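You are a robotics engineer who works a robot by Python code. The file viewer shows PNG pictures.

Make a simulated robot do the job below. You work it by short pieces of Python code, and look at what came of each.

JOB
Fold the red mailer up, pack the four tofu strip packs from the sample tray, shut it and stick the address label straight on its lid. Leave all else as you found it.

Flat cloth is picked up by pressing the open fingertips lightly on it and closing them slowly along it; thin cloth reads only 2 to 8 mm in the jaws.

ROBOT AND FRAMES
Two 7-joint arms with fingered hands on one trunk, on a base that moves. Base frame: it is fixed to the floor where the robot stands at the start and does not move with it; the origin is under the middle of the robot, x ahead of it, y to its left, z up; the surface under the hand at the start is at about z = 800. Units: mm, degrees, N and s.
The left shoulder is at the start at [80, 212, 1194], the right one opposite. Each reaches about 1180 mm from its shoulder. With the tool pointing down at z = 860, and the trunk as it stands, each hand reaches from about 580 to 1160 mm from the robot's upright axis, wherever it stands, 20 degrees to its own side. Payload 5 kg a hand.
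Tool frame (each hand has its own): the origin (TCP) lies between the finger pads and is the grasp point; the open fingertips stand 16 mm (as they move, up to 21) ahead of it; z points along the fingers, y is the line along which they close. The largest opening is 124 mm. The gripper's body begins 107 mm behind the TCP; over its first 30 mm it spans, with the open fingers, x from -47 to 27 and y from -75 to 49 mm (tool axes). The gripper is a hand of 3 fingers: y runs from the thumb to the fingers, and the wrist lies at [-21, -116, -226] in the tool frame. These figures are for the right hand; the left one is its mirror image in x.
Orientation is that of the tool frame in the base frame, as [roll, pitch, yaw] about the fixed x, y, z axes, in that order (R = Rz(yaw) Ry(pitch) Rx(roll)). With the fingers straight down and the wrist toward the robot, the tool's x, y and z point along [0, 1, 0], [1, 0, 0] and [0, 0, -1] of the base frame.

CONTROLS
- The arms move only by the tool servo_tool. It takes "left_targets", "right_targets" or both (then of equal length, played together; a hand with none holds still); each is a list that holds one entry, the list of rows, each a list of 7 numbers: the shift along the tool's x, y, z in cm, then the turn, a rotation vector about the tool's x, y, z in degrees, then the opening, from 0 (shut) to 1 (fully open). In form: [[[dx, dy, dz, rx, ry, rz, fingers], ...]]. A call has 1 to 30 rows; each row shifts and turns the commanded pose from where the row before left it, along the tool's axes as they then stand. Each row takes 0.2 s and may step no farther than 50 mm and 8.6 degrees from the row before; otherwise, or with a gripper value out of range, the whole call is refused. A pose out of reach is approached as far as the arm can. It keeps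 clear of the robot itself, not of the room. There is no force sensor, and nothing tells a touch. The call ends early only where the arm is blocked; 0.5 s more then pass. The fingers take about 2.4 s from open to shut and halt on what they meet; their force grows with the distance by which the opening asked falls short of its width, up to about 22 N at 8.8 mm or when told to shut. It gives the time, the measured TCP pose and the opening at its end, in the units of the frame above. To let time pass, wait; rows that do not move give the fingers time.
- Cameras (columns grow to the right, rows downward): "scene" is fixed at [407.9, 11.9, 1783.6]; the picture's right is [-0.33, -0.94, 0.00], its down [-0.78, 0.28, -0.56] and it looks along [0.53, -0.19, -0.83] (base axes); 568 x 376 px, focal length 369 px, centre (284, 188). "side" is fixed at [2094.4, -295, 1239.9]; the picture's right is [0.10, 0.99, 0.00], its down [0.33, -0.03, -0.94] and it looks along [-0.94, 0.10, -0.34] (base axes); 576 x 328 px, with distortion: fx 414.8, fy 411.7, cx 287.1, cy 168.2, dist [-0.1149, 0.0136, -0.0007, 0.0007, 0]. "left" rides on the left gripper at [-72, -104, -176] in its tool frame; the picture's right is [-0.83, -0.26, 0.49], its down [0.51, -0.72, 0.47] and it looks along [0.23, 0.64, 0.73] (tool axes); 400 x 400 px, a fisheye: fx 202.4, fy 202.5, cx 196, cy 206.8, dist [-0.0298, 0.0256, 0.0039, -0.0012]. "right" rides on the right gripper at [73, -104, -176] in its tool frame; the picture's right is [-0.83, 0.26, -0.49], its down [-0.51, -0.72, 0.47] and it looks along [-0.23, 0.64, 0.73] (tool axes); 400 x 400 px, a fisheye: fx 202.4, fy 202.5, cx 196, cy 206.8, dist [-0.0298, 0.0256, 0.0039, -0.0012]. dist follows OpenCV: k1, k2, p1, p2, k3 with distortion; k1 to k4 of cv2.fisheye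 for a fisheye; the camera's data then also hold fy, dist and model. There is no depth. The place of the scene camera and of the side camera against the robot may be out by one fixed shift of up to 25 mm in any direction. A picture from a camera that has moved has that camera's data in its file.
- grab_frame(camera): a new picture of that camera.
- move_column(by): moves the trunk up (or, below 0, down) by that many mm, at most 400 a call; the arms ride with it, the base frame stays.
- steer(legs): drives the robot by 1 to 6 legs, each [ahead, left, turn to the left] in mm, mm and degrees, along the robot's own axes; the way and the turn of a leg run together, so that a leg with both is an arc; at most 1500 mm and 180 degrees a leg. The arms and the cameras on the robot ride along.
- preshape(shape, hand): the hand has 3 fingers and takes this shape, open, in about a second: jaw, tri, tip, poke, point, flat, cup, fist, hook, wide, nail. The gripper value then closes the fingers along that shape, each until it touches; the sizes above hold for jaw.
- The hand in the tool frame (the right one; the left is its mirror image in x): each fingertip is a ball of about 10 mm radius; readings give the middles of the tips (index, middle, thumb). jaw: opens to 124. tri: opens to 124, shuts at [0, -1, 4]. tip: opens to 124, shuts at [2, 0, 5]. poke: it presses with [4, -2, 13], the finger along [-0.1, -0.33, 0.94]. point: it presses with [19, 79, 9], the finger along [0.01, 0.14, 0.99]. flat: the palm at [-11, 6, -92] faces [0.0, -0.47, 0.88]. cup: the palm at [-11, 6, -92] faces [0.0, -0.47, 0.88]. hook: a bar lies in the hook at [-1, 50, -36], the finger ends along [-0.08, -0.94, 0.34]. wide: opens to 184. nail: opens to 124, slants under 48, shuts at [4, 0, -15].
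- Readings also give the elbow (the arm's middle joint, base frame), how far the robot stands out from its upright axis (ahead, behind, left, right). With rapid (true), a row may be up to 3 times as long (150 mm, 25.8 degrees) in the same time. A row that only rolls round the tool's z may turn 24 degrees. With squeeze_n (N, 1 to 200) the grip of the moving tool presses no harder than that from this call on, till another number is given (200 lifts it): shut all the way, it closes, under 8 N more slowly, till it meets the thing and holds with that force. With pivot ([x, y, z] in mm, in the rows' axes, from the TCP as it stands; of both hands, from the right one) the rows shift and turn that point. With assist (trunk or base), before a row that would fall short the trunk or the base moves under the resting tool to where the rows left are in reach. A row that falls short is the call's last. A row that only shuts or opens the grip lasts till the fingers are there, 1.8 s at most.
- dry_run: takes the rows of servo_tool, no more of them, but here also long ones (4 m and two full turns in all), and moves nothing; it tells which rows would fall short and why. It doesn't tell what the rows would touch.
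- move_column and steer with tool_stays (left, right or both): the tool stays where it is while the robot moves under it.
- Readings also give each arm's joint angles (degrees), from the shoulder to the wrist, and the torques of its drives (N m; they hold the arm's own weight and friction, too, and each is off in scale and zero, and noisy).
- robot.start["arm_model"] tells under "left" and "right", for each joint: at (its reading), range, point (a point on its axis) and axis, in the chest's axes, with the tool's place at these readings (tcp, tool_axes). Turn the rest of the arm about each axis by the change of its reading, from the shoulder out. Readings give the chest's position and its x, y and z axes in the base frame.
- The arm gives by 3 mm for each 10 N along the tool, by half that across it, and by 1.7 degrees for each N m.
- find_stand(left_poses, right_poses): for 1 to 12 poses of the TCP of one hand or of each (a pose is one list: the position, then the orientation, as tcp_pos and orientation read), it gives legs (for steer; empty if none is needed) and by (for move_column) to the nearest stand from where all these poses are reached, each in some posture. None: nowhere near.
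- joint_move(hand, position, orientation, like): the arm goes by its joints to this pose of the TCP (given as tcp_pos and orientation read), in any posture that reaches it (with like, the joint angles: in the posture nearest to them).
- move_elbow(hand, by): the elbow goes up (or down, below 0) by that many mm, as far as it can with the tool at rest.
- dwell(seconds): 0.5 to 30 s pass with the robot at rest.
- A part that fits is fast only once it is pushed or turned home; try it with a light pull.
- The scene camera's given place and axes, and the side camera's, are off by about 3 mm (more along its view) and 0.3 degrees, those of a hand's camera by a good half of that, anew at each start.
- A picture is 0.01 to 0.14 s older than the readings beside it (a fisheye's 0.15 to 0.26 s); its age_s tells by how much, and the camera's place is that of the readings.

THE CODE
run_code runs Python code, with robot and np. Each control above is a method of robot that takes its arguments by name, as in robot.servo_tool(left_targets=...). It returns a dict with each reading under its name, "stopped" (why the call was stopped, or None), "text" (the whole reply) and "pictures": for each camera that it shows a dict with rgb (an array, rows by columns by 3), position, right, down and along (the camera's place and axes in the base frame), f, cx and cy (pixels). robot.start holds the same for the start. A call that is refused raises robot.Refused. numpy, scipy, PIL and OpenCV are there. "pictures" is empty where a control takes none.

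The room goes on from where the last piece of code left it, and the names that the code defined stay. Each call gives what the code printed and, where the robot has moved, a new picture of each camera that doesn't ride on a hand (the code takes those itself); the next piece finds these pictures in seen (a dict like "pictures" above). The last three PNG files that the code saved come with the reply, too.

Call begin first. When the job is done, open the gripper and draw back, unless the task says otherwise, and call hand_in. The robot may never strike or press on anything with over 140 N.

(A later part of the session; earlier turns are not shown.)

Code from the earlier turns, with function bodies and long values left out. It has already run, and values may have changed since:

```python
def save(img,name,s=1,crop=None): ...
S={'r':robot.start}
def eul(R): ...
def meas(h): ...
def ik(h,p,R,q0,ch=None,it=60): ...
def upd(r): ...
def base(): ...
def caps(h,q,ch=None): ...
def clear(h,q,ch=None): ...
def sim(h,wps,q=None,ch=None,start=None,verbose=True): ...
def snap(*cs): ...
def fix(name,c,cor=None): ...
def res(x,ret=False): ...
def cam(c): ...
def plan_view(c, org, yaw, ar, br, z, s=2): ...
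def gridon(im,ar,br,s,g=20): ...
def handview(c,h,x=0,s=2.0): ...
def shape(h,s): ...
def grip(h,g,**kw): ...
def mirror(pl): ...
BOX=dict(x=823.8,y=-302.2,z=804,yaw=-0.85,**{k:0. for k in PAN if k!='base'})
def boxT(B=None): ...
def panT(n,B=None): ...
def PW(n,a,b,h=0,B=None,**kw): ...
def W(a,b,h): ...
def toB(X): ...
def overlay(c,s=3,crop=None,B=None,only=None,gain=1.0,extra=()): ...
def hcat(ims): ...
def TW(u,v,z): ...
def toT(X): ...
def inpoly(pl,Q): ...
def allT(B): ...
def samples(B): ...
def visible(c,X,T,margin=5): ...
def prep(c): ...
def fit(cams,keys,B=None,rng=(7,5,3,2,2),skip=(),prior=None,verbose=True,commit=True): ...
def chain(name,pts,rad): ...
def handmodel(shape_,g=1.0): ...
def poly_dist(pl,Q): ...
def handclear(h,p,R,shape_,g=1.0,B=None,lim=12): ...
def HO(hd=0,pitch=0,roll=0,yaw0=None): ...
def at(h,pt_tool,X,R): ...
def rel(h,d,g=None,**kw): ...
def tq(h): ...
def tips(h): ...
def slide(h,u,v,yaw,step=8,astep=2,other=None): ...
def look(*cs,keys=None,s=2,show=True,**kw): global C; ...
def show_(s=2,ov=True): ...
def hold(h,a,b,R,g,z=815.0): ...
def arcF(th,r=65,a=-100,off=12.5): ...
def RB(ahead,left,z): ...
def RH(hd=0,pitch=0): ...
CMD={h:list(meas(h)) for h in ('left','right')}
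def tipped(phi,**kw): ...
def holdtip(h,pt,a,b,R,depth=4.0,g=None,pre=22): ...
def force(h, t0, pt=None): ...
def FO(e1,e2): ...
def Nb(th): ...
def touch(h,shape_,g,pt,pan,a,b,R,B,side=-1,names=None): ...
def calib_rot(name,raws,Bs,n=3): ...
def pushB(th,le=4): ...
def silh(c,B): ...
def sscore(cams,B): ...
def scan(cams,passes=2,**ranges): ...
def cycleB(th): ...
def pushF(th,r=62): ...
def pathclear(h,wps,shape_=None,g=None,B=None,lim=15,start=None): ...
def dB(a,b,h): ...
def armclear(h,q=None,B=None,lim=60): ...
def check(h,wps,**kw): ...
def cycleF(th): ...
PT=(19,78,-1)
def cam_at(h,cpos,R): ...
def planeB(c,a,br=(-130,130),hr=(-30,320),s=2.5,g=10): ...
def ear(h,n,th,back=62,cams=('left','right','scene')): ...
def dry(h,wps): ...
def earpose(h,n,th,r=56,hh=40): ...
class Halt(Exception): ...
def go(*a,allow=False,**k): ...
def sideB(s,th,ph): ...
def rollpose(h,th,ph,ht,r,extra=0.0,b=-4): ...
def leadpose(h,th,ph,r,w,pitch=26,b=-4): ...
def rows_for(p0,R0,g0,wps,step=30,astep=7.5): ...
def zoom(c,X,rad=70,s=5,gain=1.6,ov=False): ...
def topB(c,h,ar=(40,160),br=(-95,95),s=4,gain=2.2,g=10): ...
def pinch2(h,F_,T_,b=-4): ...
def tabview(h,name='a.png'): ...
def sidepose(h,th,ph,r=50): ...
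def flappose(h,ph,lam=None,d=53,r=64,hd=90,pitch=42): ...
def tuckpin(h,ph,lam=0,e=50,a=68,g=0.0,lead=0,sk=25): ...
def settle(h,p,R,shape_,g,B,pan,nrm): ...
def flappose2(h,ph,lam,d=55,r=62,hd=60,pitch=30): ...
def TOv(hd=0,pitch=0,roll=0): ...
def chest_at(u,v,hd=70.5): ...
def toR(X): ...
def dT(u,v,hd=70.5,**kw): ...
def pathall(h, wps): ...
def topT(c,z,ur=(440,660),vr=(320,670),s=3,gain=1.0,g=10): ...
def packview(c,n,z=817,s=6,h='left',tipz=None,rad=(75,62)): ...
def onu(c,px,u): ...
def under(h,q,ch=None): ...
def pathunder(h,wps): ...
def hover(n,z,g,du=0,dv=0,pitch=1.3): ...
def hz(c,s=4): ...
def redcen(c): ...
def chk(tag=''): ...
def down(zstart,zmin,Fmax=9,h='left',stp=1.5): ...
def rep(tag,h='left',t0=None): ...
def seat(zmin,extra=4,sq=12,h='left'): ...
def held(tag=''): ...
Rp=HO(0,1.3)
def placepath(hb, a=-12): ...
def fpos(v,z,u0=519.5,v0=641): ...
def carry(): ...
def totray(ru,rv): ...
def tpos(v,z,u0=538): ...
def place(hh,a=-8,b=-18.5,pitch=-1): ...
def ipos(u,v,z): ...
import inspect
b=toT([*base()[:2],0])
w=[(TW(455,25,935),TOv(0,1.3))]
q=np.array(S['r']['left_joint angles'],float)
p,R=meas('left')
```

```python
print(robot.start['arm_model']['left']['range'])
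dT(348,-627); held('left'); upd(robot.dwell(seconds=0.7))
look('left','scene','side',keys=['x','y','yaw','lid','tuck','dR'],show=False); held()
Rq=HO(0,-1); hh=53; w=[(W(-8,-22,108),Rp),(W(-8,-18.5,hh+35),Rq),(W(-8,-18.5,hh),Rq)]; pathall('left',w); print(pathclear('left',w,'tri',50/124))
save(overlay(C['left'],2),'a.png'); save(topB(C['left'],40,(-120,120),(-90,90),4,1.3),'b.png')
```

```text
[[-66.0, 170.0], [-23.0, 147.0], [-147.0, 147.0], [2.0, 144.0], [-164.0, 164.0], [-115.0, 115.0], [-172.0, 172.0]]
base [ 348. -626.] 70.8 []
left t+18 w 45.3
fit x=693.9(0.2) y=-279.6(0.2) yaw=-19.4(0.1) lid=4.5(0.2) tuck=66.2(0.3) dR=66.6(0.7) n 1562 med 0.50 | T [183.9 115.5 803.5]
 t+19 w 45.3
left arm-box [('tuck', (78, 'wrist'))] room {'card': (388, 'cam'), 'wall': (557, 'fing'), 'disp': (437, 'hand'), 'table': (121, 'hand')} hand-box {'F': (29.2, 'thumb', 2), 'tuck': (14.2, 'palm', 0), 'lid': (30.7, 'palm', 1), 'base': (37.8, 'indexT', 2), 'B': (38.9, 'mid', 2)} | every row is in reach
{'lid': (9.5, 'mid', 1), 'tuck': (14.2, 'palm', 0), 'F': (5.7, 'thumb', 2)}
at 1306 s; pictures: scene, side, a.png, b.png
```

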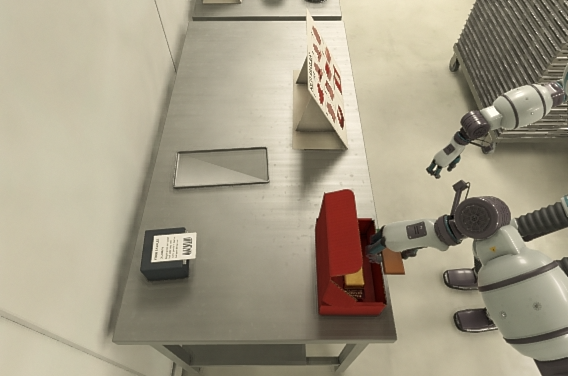

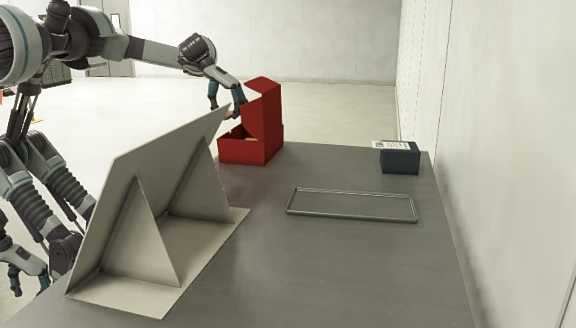

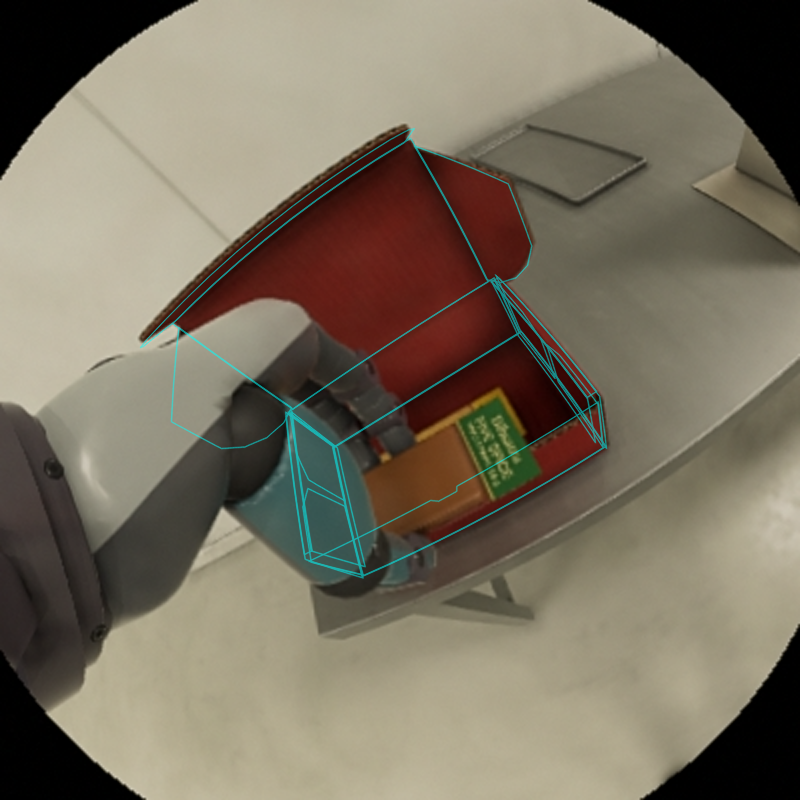

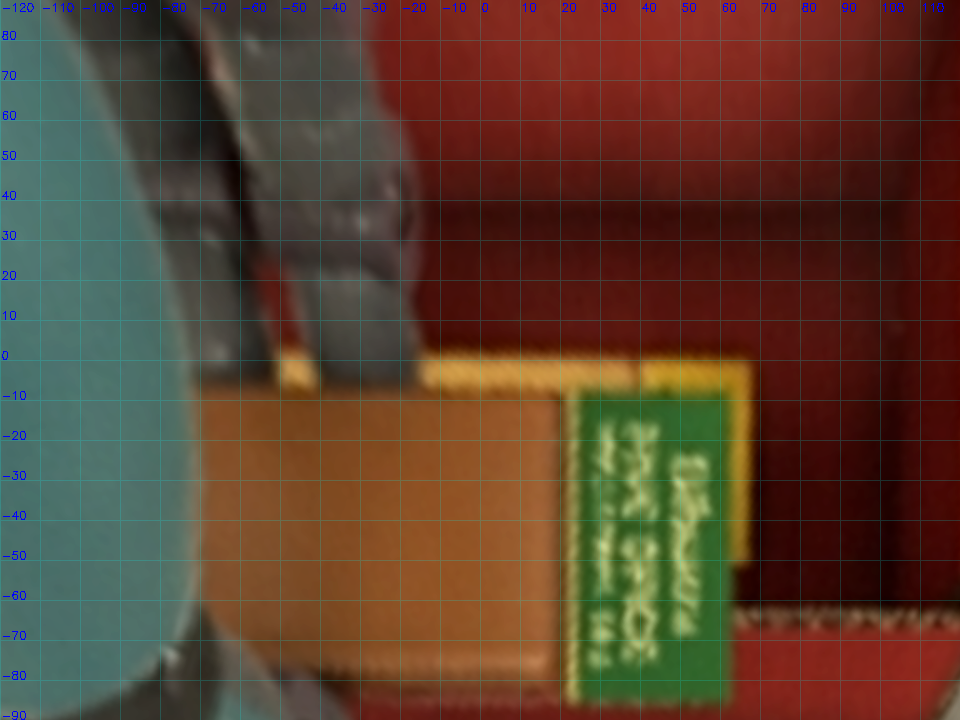

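```python
place(52.5,a=-7,b=-19.5)
```

```text
{'lid': (10.5, 'mid', 1), 'tuck': (14.2, 'palm', 0), 'F': (4.9, 'thumb', 2)}
 t+21 w 45.3
left at [ 680.4 -294.7  856.7] err [-0.4  0.9  0.7] ang 0.3 w 45.3 q [ 88.  50. -65. 117.  40. -80.  61.]
 t+23 w 45.3
[ -7.7 -18.8  53.2]
48.5
fit x=694.6(0.2) y=-280.1(0.2) yaw=-19.5(0.1) lid=4.3(0.1) n 1625 med 0.52 | T [184.7 115.2 803.5]
at 1314 s; pictures: scene, side, a.png, b.png
```

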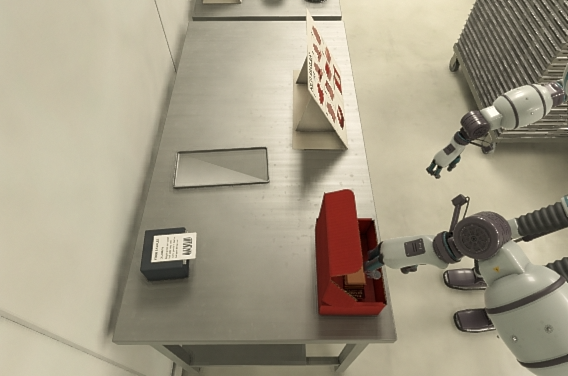

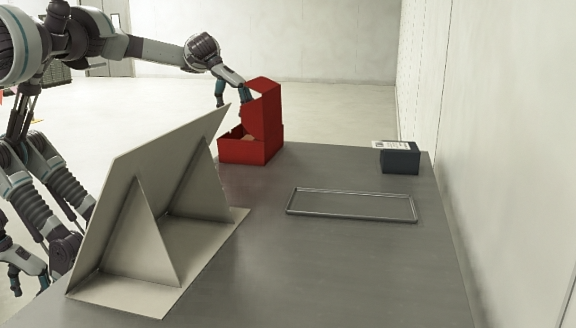

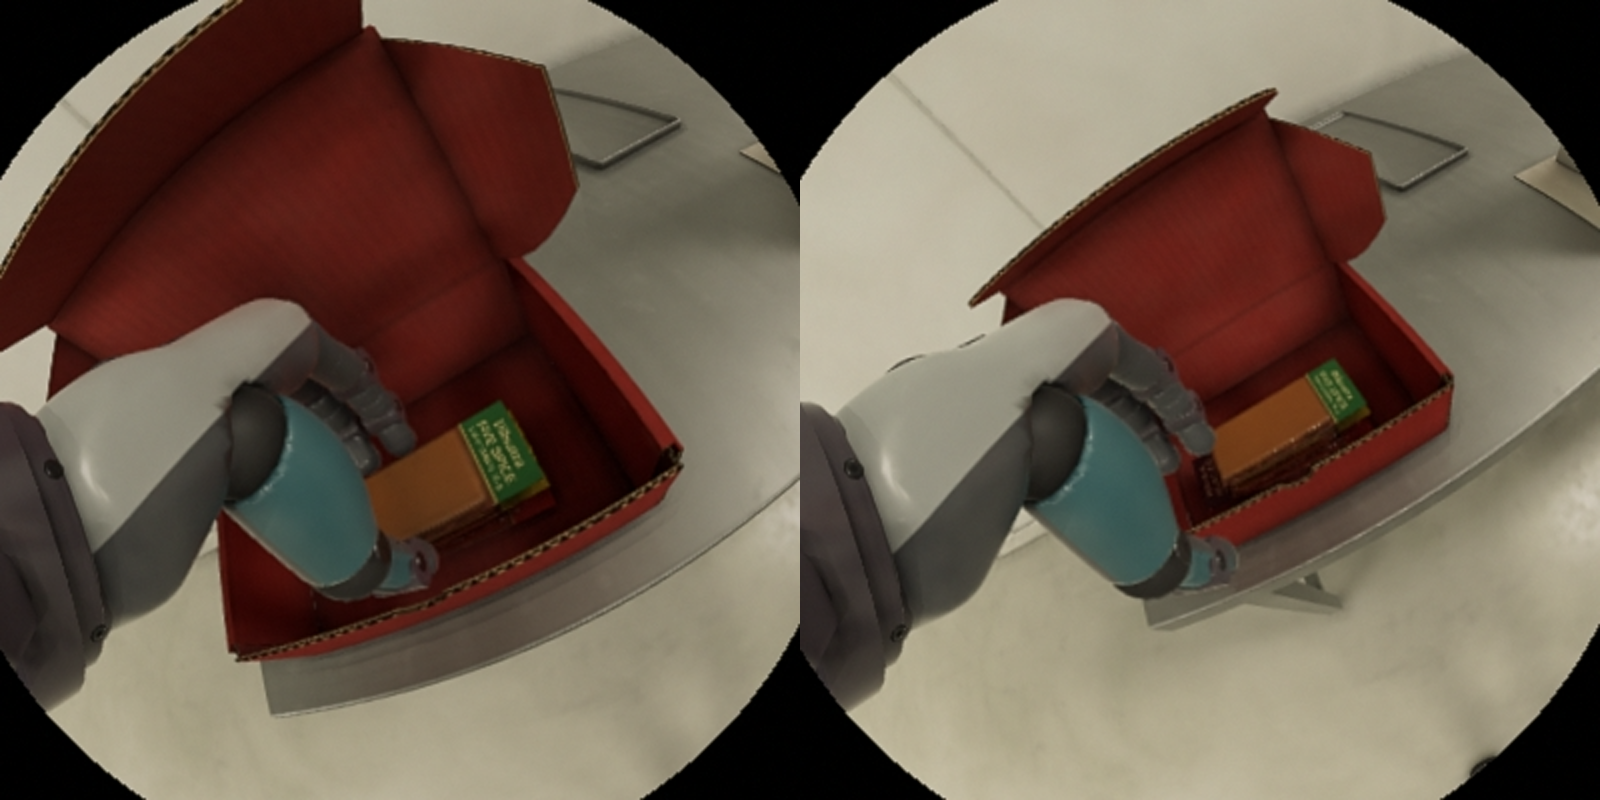

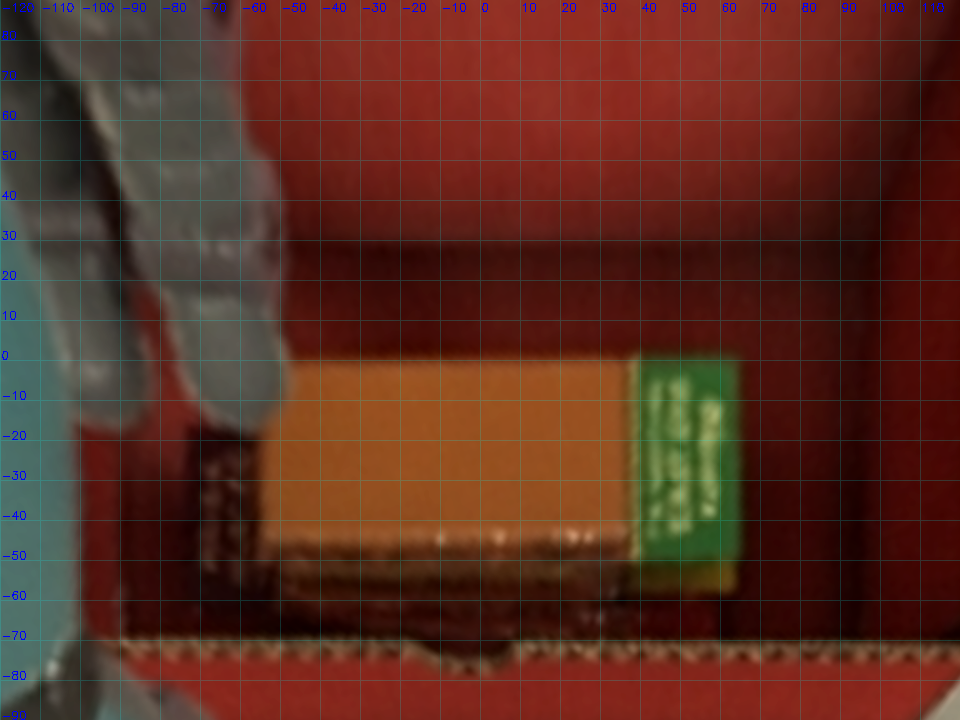

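```python
w=[(W(-60,-170,170),HO(0,10))]; pathall('left',w); go(left=w,step=20,quiet=True)
dT(165,-650); upd(robot.dwell(seconds=0.7))
print(S['r']['right_joint angles'],toR(meas('right')[0]),toR(meas('left')[0]))
w=[(RB(480,-380,860),RH(45,15)),(W(215,-130,190),HO(55,30))]; pathall('right',w); sim('right',w)
```

```text
left arm-box [] room {'card': (475, 'fing'), 'wall': (657, 'fing'), 'disp': (562, 'hand'), 'table': (211, 'hand')} hand-box {} | left hand would fall short: row 1 (row 1: joint 4 at its end (1 is at the shoulder); short by 11.0 mm and 1.0 degrees; the last pose is in reach with the trunk moved by 50.0 mm; with assist the robot looks for a place from which the rows are in reach)
left hand out of reach, approached as far as the arm can: row 5 (row 5: joint 4 at its end (1 is at the shoulder); short by 10.0 mm and 1.0 degrees)
left at [ 584.3 -410.4  970.9] err [ 3.   9.9 -2.6] ang 1.0 w 49.6 q [ 87.  69. -57. 144.  41. -84.  70.]
Traceback (most recent call last):
  File "code205", line 1, in <module>
    w=[(W(-60,-170,170),HO(0,10))]; pathall('left',w); go(left=w,step=20,quiet=True)
                                                       ~~^^^^^^^^^^^^^^^^^^^^^^^^^^^
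  File "code74", line 6, in go
    if not ok and not allow: raise Halt('move fell short')
                             ^^^^^^^^^^^^^^^^^^^^^^^^^^^^^
Halt: move fell short
at 1315 s; pictures: scene, side
```

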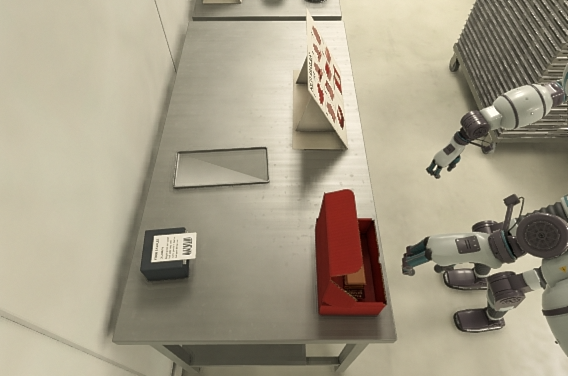

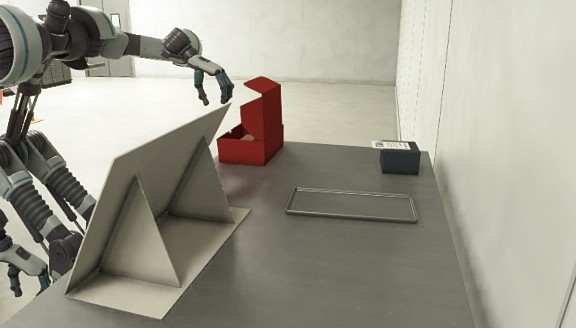

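```python
dT(165,-650); upd(robot.dwell(seconds=0.7))
print(S['r']['right_joint angles'],toR(meas('right')[0]),toR(meas('left')[0]))
w=[(RB(480,-380,860),RH(45,15)),(W(215,-130,190),HO(55,30))]; pathall('right',w); sim('right',w)
```

```text
base [ 167. -651.] 70.6 []
[-24.4, 35.5, 11.0, 121.6, 36.9, -46.0, -12.6] [ 221.5 -400.2  500.3] [583.6 223.9 970.5]
right arm-box [] room {'card': (221, 'fing'), 'wall': (697, 'fing'), 'disp': (624, 'hand'), 'table': (204, 'hand')} hand-box {} | every row is in reach
sim right err 0.001 margin 11 {'card': (221, 'fing'), 'wall': (697, 'fing'), 'disp': (624, 'hand'), 'table': (204, 'hand')} q_end [-18. 102.  35. 123. 148. -14. -64.]
at 1319 s; pictures: scene, side
```

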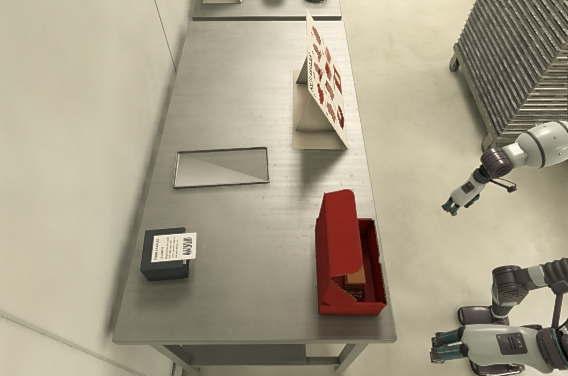

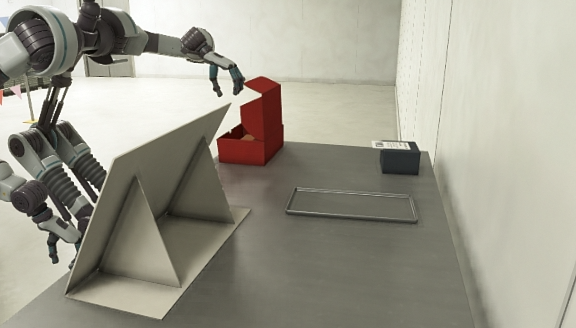

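```python
HDF={'left':(70,38),'right':(60,32)}
def fp(h,ph,lam,d=45,r=112,off=0):
    s=1 if h=='right' else -1; n='dR' if s>0 else 'dL'; B=dict(BOX,**{n:ph,'lid':lam}); R=HO(s*HDF[h][0],HDF[h][1])
    return at(h,PT,PW(n,s*(110+d),154.5+r,-12.5-off,B=B),R),R,1.0,B
path=[(60,4.3,20),(60,4.3,0),(72,6,0),(84,8,0),(96,8,0),(96,20,0),(96,30,0),(96,40,0),(96,50,0),(96,60,0)]
for h in ('left','right'):
    q=np.array(S['r'][h+'_joint angles'],float)
    if h=='right': q=np.array([-18,102,35,123,148,-14,-64.])
    for ph,lam,off in path:
        p,R,g,B=fp(h,ph,lam,off=off)
        for _ in range(3): q,e=ik(h,p,R,q)
        print(h,ph,lam,np.round(toB(p)),handclear(h,p,R,'point',1,B,20),{k:v for k,v in clear(h,q).items() if v[0]<120},np.round(q),'%.2f'%e)
```

```text
left 60 4.3 [-224.   45.  138.] {} {} [ 83.  54. -53.  86. 135. -49. -71.] 0.00
left 60 4.3 [-207.   35.  138.] {'dL': (-0.0, 'indexT')} {} [ 83.  54. -54.  89. 134. -47. -69.] 0.00
left 72 6 [-199.   25.  136.] {'dL': (-0.0, 'indexT')} {} [ 83.  54. -54.  91. 133. -45. -69.] 0.00
left 84 8 [-190.   17.  134.] {'dL': (0.0, 'indexT')} {} [ 82.  55. -54.  92. 133. -44. -68.] 0.00
left 96 8 [-181.   15.  133.] {'dL': (-0.0, 'indexT')} {} [ 82.  55. -55.  93. 132. -43. -67.] 0.00
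left 96 20 [-181.   -6.  119.] {'dL': (0.0, 'indexT')} {} [ 80.  56. -54.  96. 133. -41. -68.] 0.00
left 96 30 [-181.  -20.  103.] {'dL': (-0.0, 'indexT')} {} [ 77.  57. -54.  98. 133. -40. -70.] 0.00
left 96 40 [-181.  -32.   86.] {'dL': (0.0, 'indexT')} {} [ 75.  58. -54.  99. 134. -39. -71.] 0.00
left 96 50 [-181.  -40.   66.] {'dL': (0.0, 'indexT')} {} [ 73.  58. -53.  99. 134. -38. -74.] 0.00
left 96 60 [-181.  -45.   46.] {'eFL': (10.7, 'indexT'), 'dL': (0.0, 'indexT'), 'sL': (6.5, 'indexT'), 'pL': (4.4, 'indexT'), 'iL': (7.4, 'indexT')} {'table': (102, 'hand')} [ 71.  58. -53.  99. 135. -38. -76.] 0.00
right 60 4.3 [227.  31. 145.] {'dR': (20.0, 'indexT')} {'card': (87, 'hand')} [-59. 116.  75.  94. 162. -29. -82.] 0.00
right 60 4.3 [209.  21. 144.] {'dR': (-0.0, 'indexT')} {'card': (100, 'wrist')} [-59. 116.  74.  97. 161. -27. -81.] 0.00
right 72 6 [202.  12. 143.] {'dR': (-0.0, 'indexT')} {'card': (109, 'wrist')} [-58. 115.  74.  99. 161. -25. -81.] 0.00
right 84 8 [193.   4. 140.] {'dR': (-0.0, 'indexT')} {'card': (116, 'wrist')} [-58. 115.  73. 101. 160. -24. -80.] 0.00
right 96 8 [184.   1. 140.] {'dR': (-0.0, 'indexT')} {} [-58. 115.  73. 101. 160. -22. -80.] 0.00
right 96 20 [184. -19. 125.] {'dR': (-0.0, 'indexT')} {} [-60. 113.  73. 104. 160. -21. -81.] 0.00
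right 96 30 [184. -34. 110.] {'dR': (-0.0, 'indexT')} {} [-62. 112.  73. 106. 160. -20. -83.] 0.00
right 96 40 [184. -45.  92.] {'dR': (-0.0, 'indexT')} {} [-64. 112.  74. 107. 162. -19. -86.] 0.00
right 96 50 [184. -53.  73.] {'dR': (0.0, 'indexT')} {} [-64. 112.  72. 107. 162. -18. -87.] 0.02
right 96 60 [184. -58.  52.] {'eFR': (10.7, 'indexT'), 'dR': (0.0, 'indexT'), 'sR': (6.5, 'indexT'), 'pR': (4.4, 'indexT'), 'iR': (7.1, 'indexT')} {'table': (103, 'hand')} [-64. 112.  71. 108. 162. -17. -88.] 0.04
at 1319 s; pictures: none, as the robot has not moved
```

```python
go(right=[(RB(480,-380,860),RH(45,15))],step=35)
shape('right','point'); shape('left','point')
wl=[(W(-220,-110,170),HO(-50,30)),fp('left',60,4.3,off=25)[:2]]
wr=[(W(235,-110,170),HO(58,32)),fp('right',62,4.3,off=25)[:2]]
pathall('left',wl); pathall('right',wr)
```

```text
right at [ 940.1 -669.8  859.4] err [ 0.9 -0.  -0.6] ang 0.4 w 36.4 q [-17.  63.  38. 131.  94. -46. -33.]
left arm-box [] room {'card': (603, 'fing'), 'wall': (532, 'fing'), 'disp': (472, 'hand'), 'table': (206, 'hand')} hand-box {'dL': (5.4, 'indexT', 1)} | every row is in reach
right arm-box [] room {'card': (85, 'hand'), 'wall': (539, 'fing'), 'disp': (467, 'hand'), 'table': (176, 'fore2')} hand-box {'dR': (16.7, 'indexT', 1)} | every row is in reach
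at 1325 s; pictures: scene, side
```

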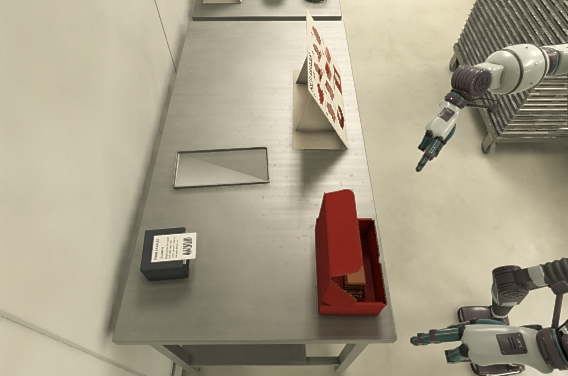

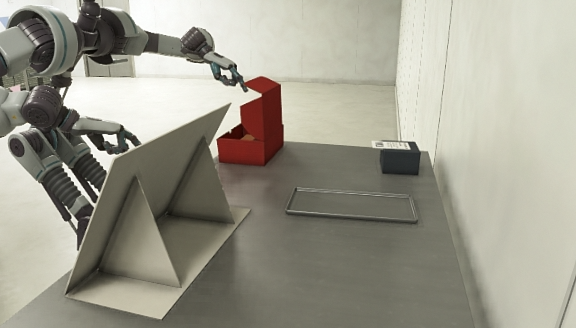

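```python
wl=[(W(-255,-90,170),HO(-60,34)),fp('left',60,4.3,off=25)[:2]]
wr=[(W(245,-110,170),HO(58,32)),fp('right',62,4.3,off=25)[:2]]
print(pathclear('left',wl,lim=40),pathclear('right',wr,lim=40))
go(left=wl,right=wr,step=25)
look('left','right','scene','side',keys=['x','y','yaw','lid','tuck','dR','dL'],show=False)
save(hcat([overlay(C['left'],2),overlay(C['right'],2)]),'a.png')
```

```text
{'dL': (15.8, 'indexT', 1)} {'dR': (19.2, 'indexT', 1)}
left at [ 494.3 -160.6  940.5] err [-0.9 -1.2 -1.6] ang 0.2 w 119.0 q [ 81.  52. -49.  85. 132. -51. -69.]
right at [ 920.9 -328.3  948.5] err [-1.3 -1.5 -0.1] ang 0.2 w 119.0 q [-58. 116.  72.  94. 165. -29. -85.]
fit x=692.6(0.2) y=-280.8(0.2) yaw=-19.6(0.1) lid=4.4(0.2) tuck=65.1(0.3) dR=63.4(0.7) dL=58.8(0.8) n 2559 med 0.50 | T [183.1 113.9 803.5]
at 1329 s; pictures: scene, side, a.png
```

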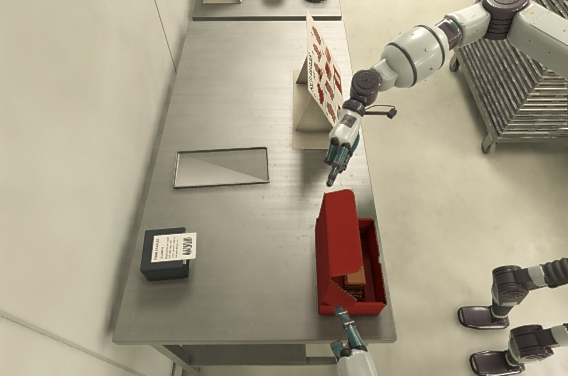

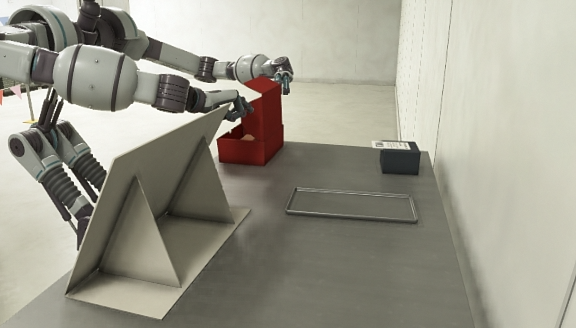

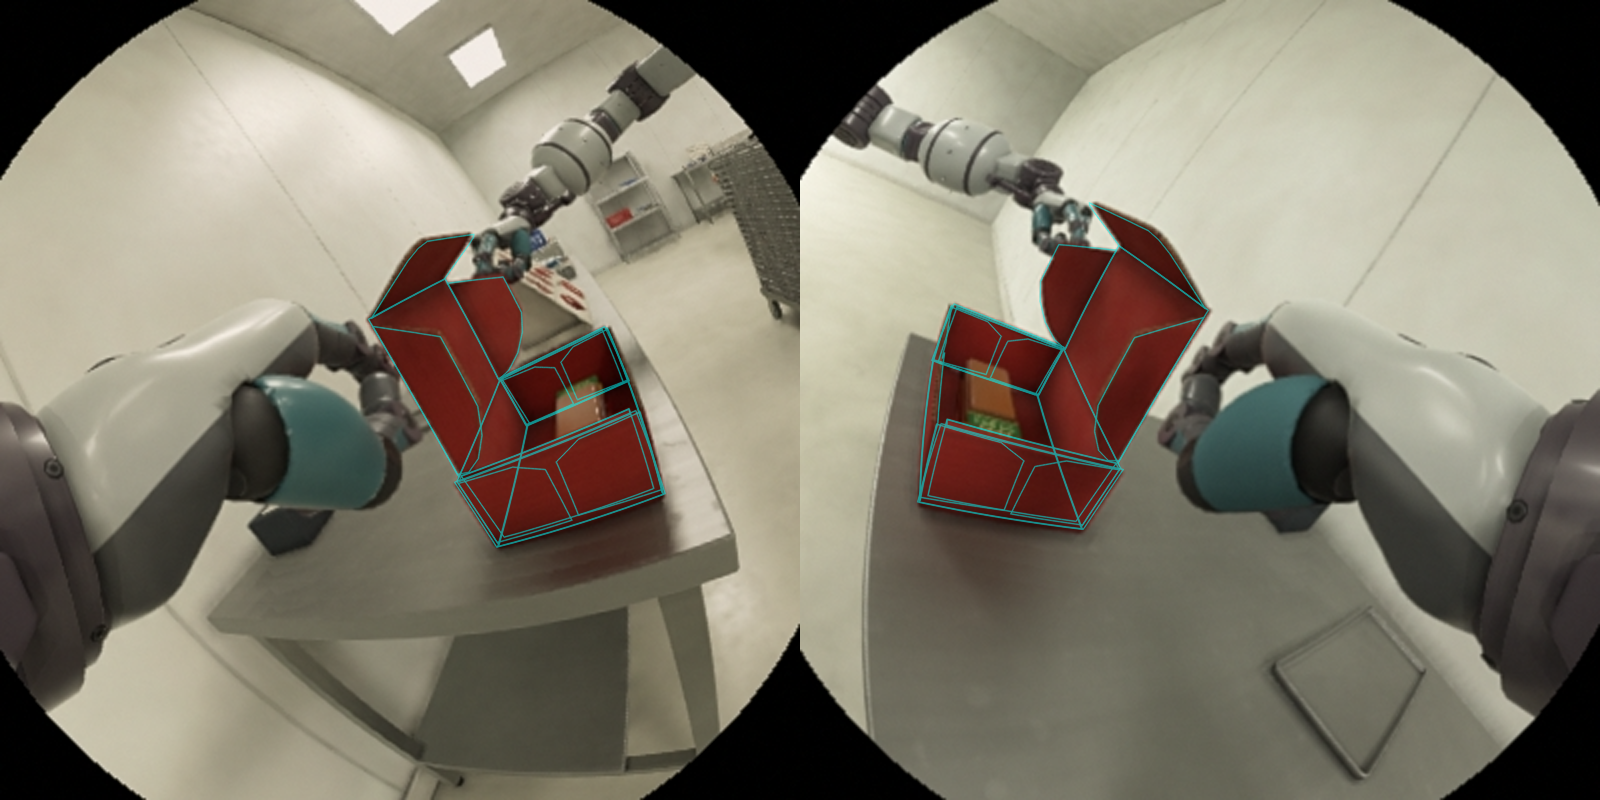

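```python
def both(seq,step=4,sync=False,**k):
    wl=[fp('left',*a,**k)[:2] for a in seq]; wr=[fp('right',*a,**k)[:2] for a in seq]
    return go(left=wl,right=wr,step=step,sync=sync,quiet=True)
def lk(keys=['x','y','yaw','lid','tuck','dR','dL'],rng=(7,5,3,2,2),**B):
    BOX.update(B); look('left','right','scene','side',keys=keys,show=False,rng=rng)
    save(hcat([overlay(C['left'],4,crop=(130,90,350,310),gain=1.3),overlay(C['right'],4,crop=(50,90,270,310),gain=1.3)]),'a.png')
    print('tips',np.round(toB(tips('left')[0]),1),np.round(toB(tips('right')[0]),1))
both([(58,4.3)],step=8,sync=True); both([(66,5),(75,6.5),(84,8)])
lk(dL=84,dR=84,lid=8)
```

```text
fit x=693.3(0.2) y=-280.7(0.2) yaw=-19.3(0.1) lid=9.2(0.2) tuck=63.7(0.3) dR=85.8(1.0) dL=81.8(1.1) n 2434 med 0.50 | T [183.7 114.2 803.5]
tips [-127.    21.1  182.5] [127.2  21.7 185.7]
at 1333 s; pictures: scene, side, a.png
```

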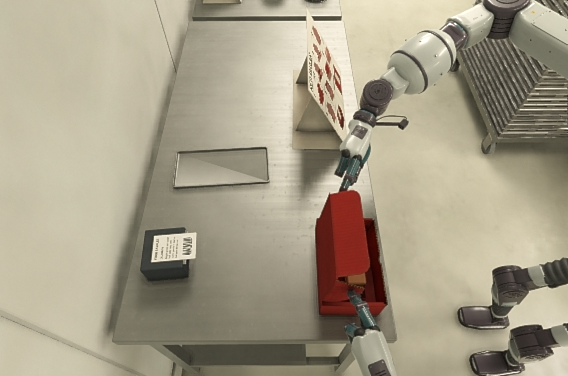

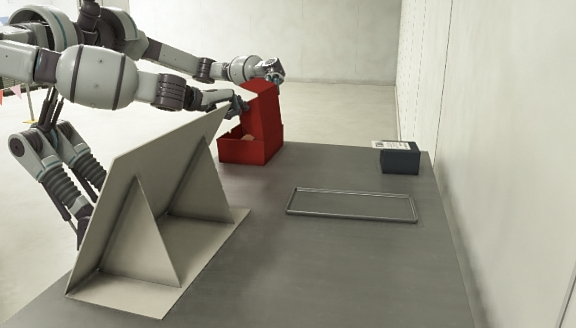

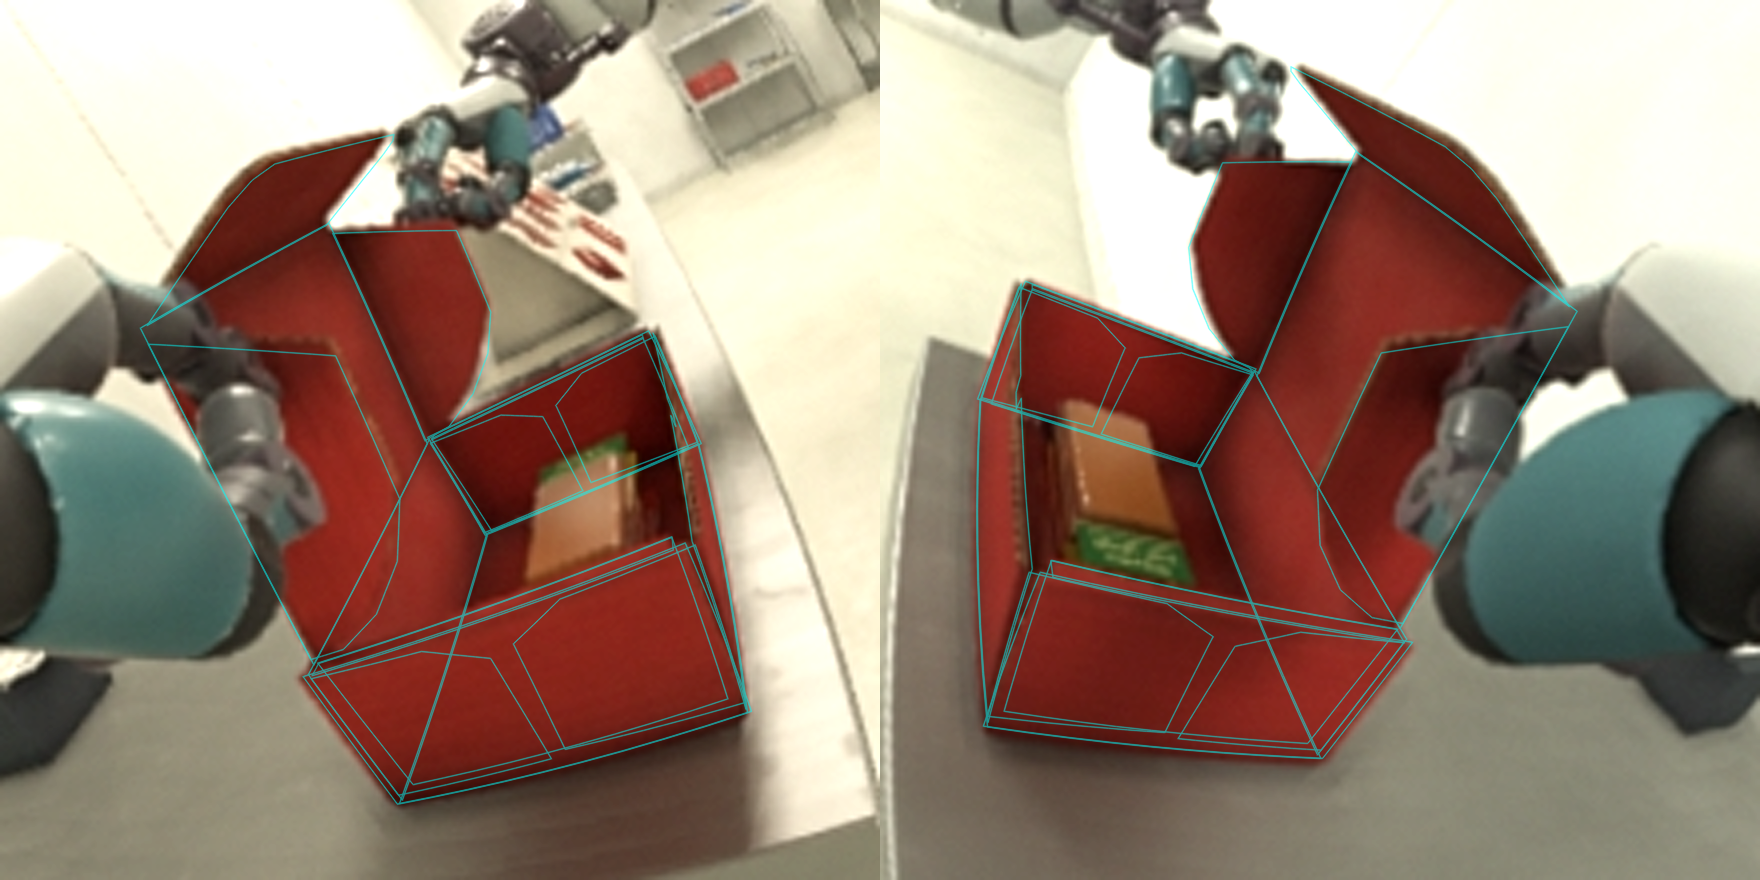

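```python
def both(seq,step=4,sync=False,dl=0,dr=0,**k):
    wl=[fp('left',a[0]+dl,*a[1:],**k)[:2] for a in seq]; wr=[fp('right',a[0]+dr,*a[1:],**k)[:2] for a in seq]
    return go(left=wl,right=wr,step=step,sync=sync,quiet=True)
both([(91,8),(97,9),(97,16)],dl=1.5,dr=-0.5,step=3)
lk(dL=96,dR=96,lid=16)
```

```text
fit x=691.7(0.2) y=-281.9(0.2) yaw=-19.6(0.1) lid=8.6(0.2) tuck=65.2(0.4) dR=93.6(1.2) dL=102.6(1.2) n 2430 med 0.50 | T [182.6 112.6 803.5]
tips [-113.7    3.   171.4] [117.7   7.3 173.6]
at 1336 s; pictures: scene, side, a.png
```

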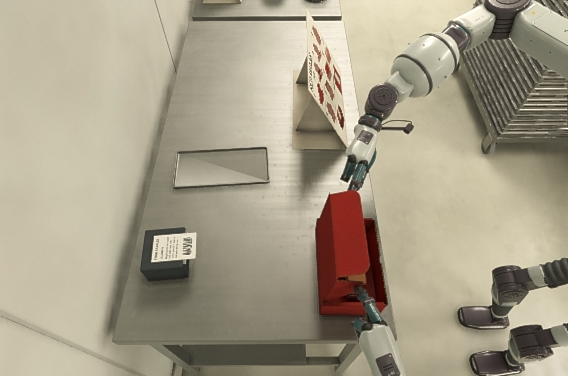

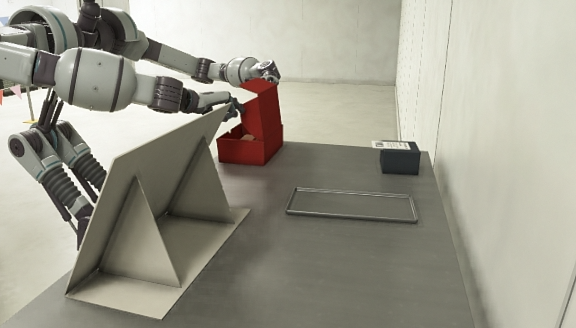

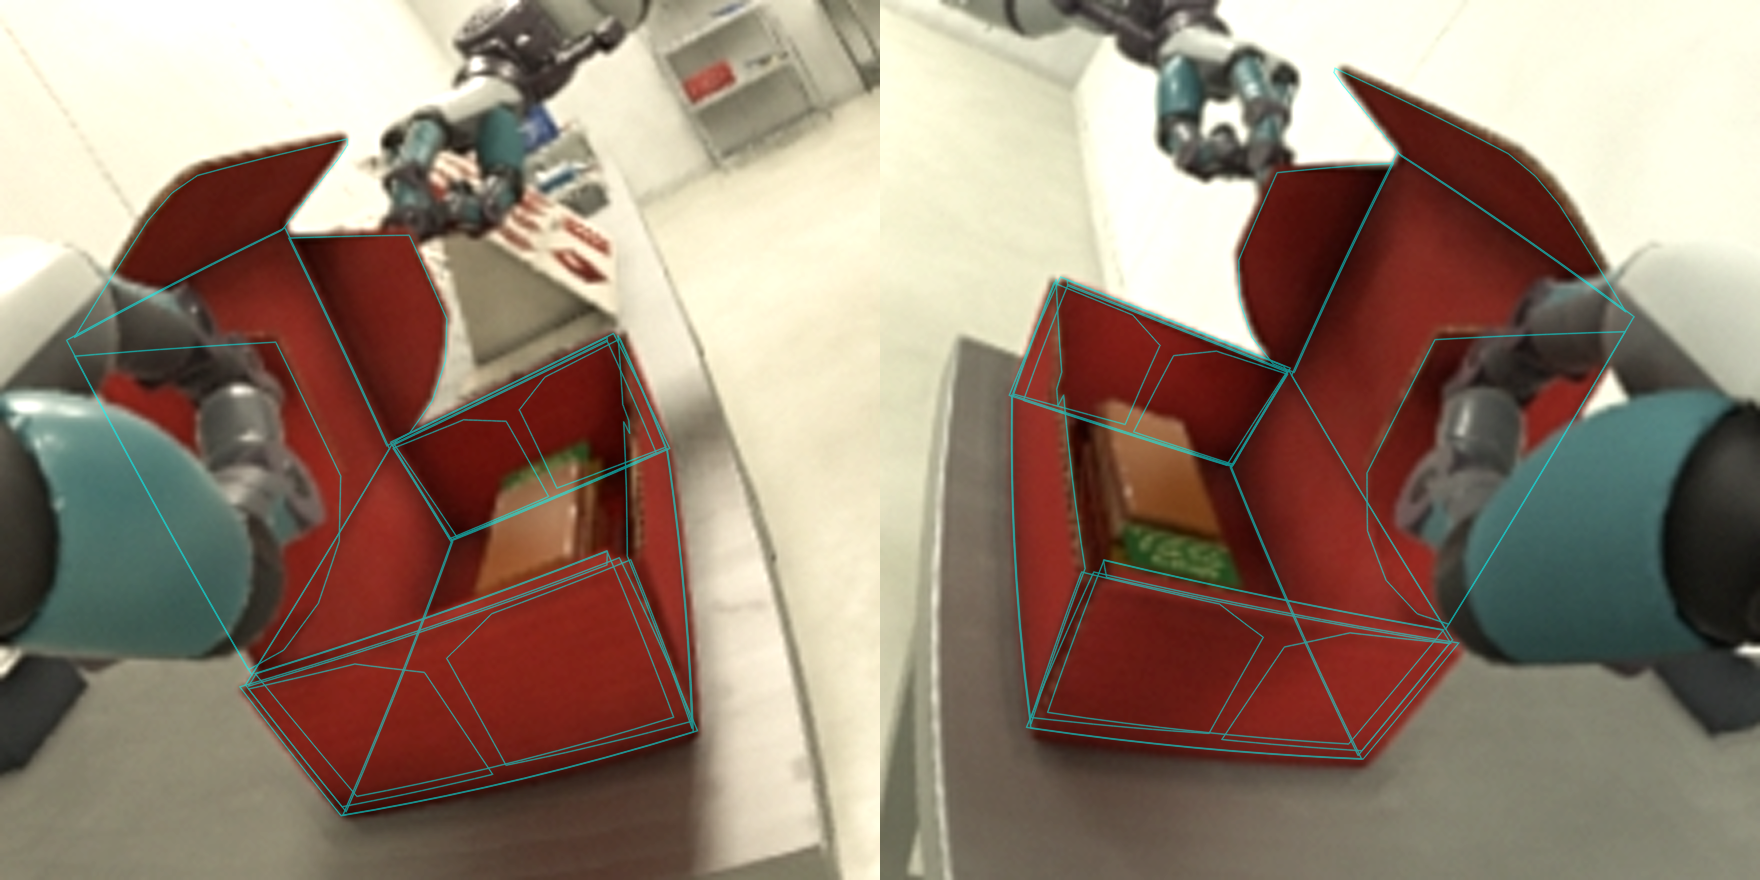

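```python
both([(95,9),(84,8),(70,5),(58,4.3)],step=4)
both([(58,4.3)],off=25,step=8)
lk(dL=64,dR=63,lid=4.5)
```

```text
fit x=691.7(0.2) y=-281.3(0.2) yaw=-19.4(0.1) lid=1.4(0.2) tuck=65.1(0.5) dR=69.3(0.9) dL=70.1(0.8) n 2547 med 0.50 | T [182.4 113.1 803.5]
tips [-164.3   52.9  185.8] [166.2  54.1 188.7]
at 1342 s; pictures: scene, side, a.png
```

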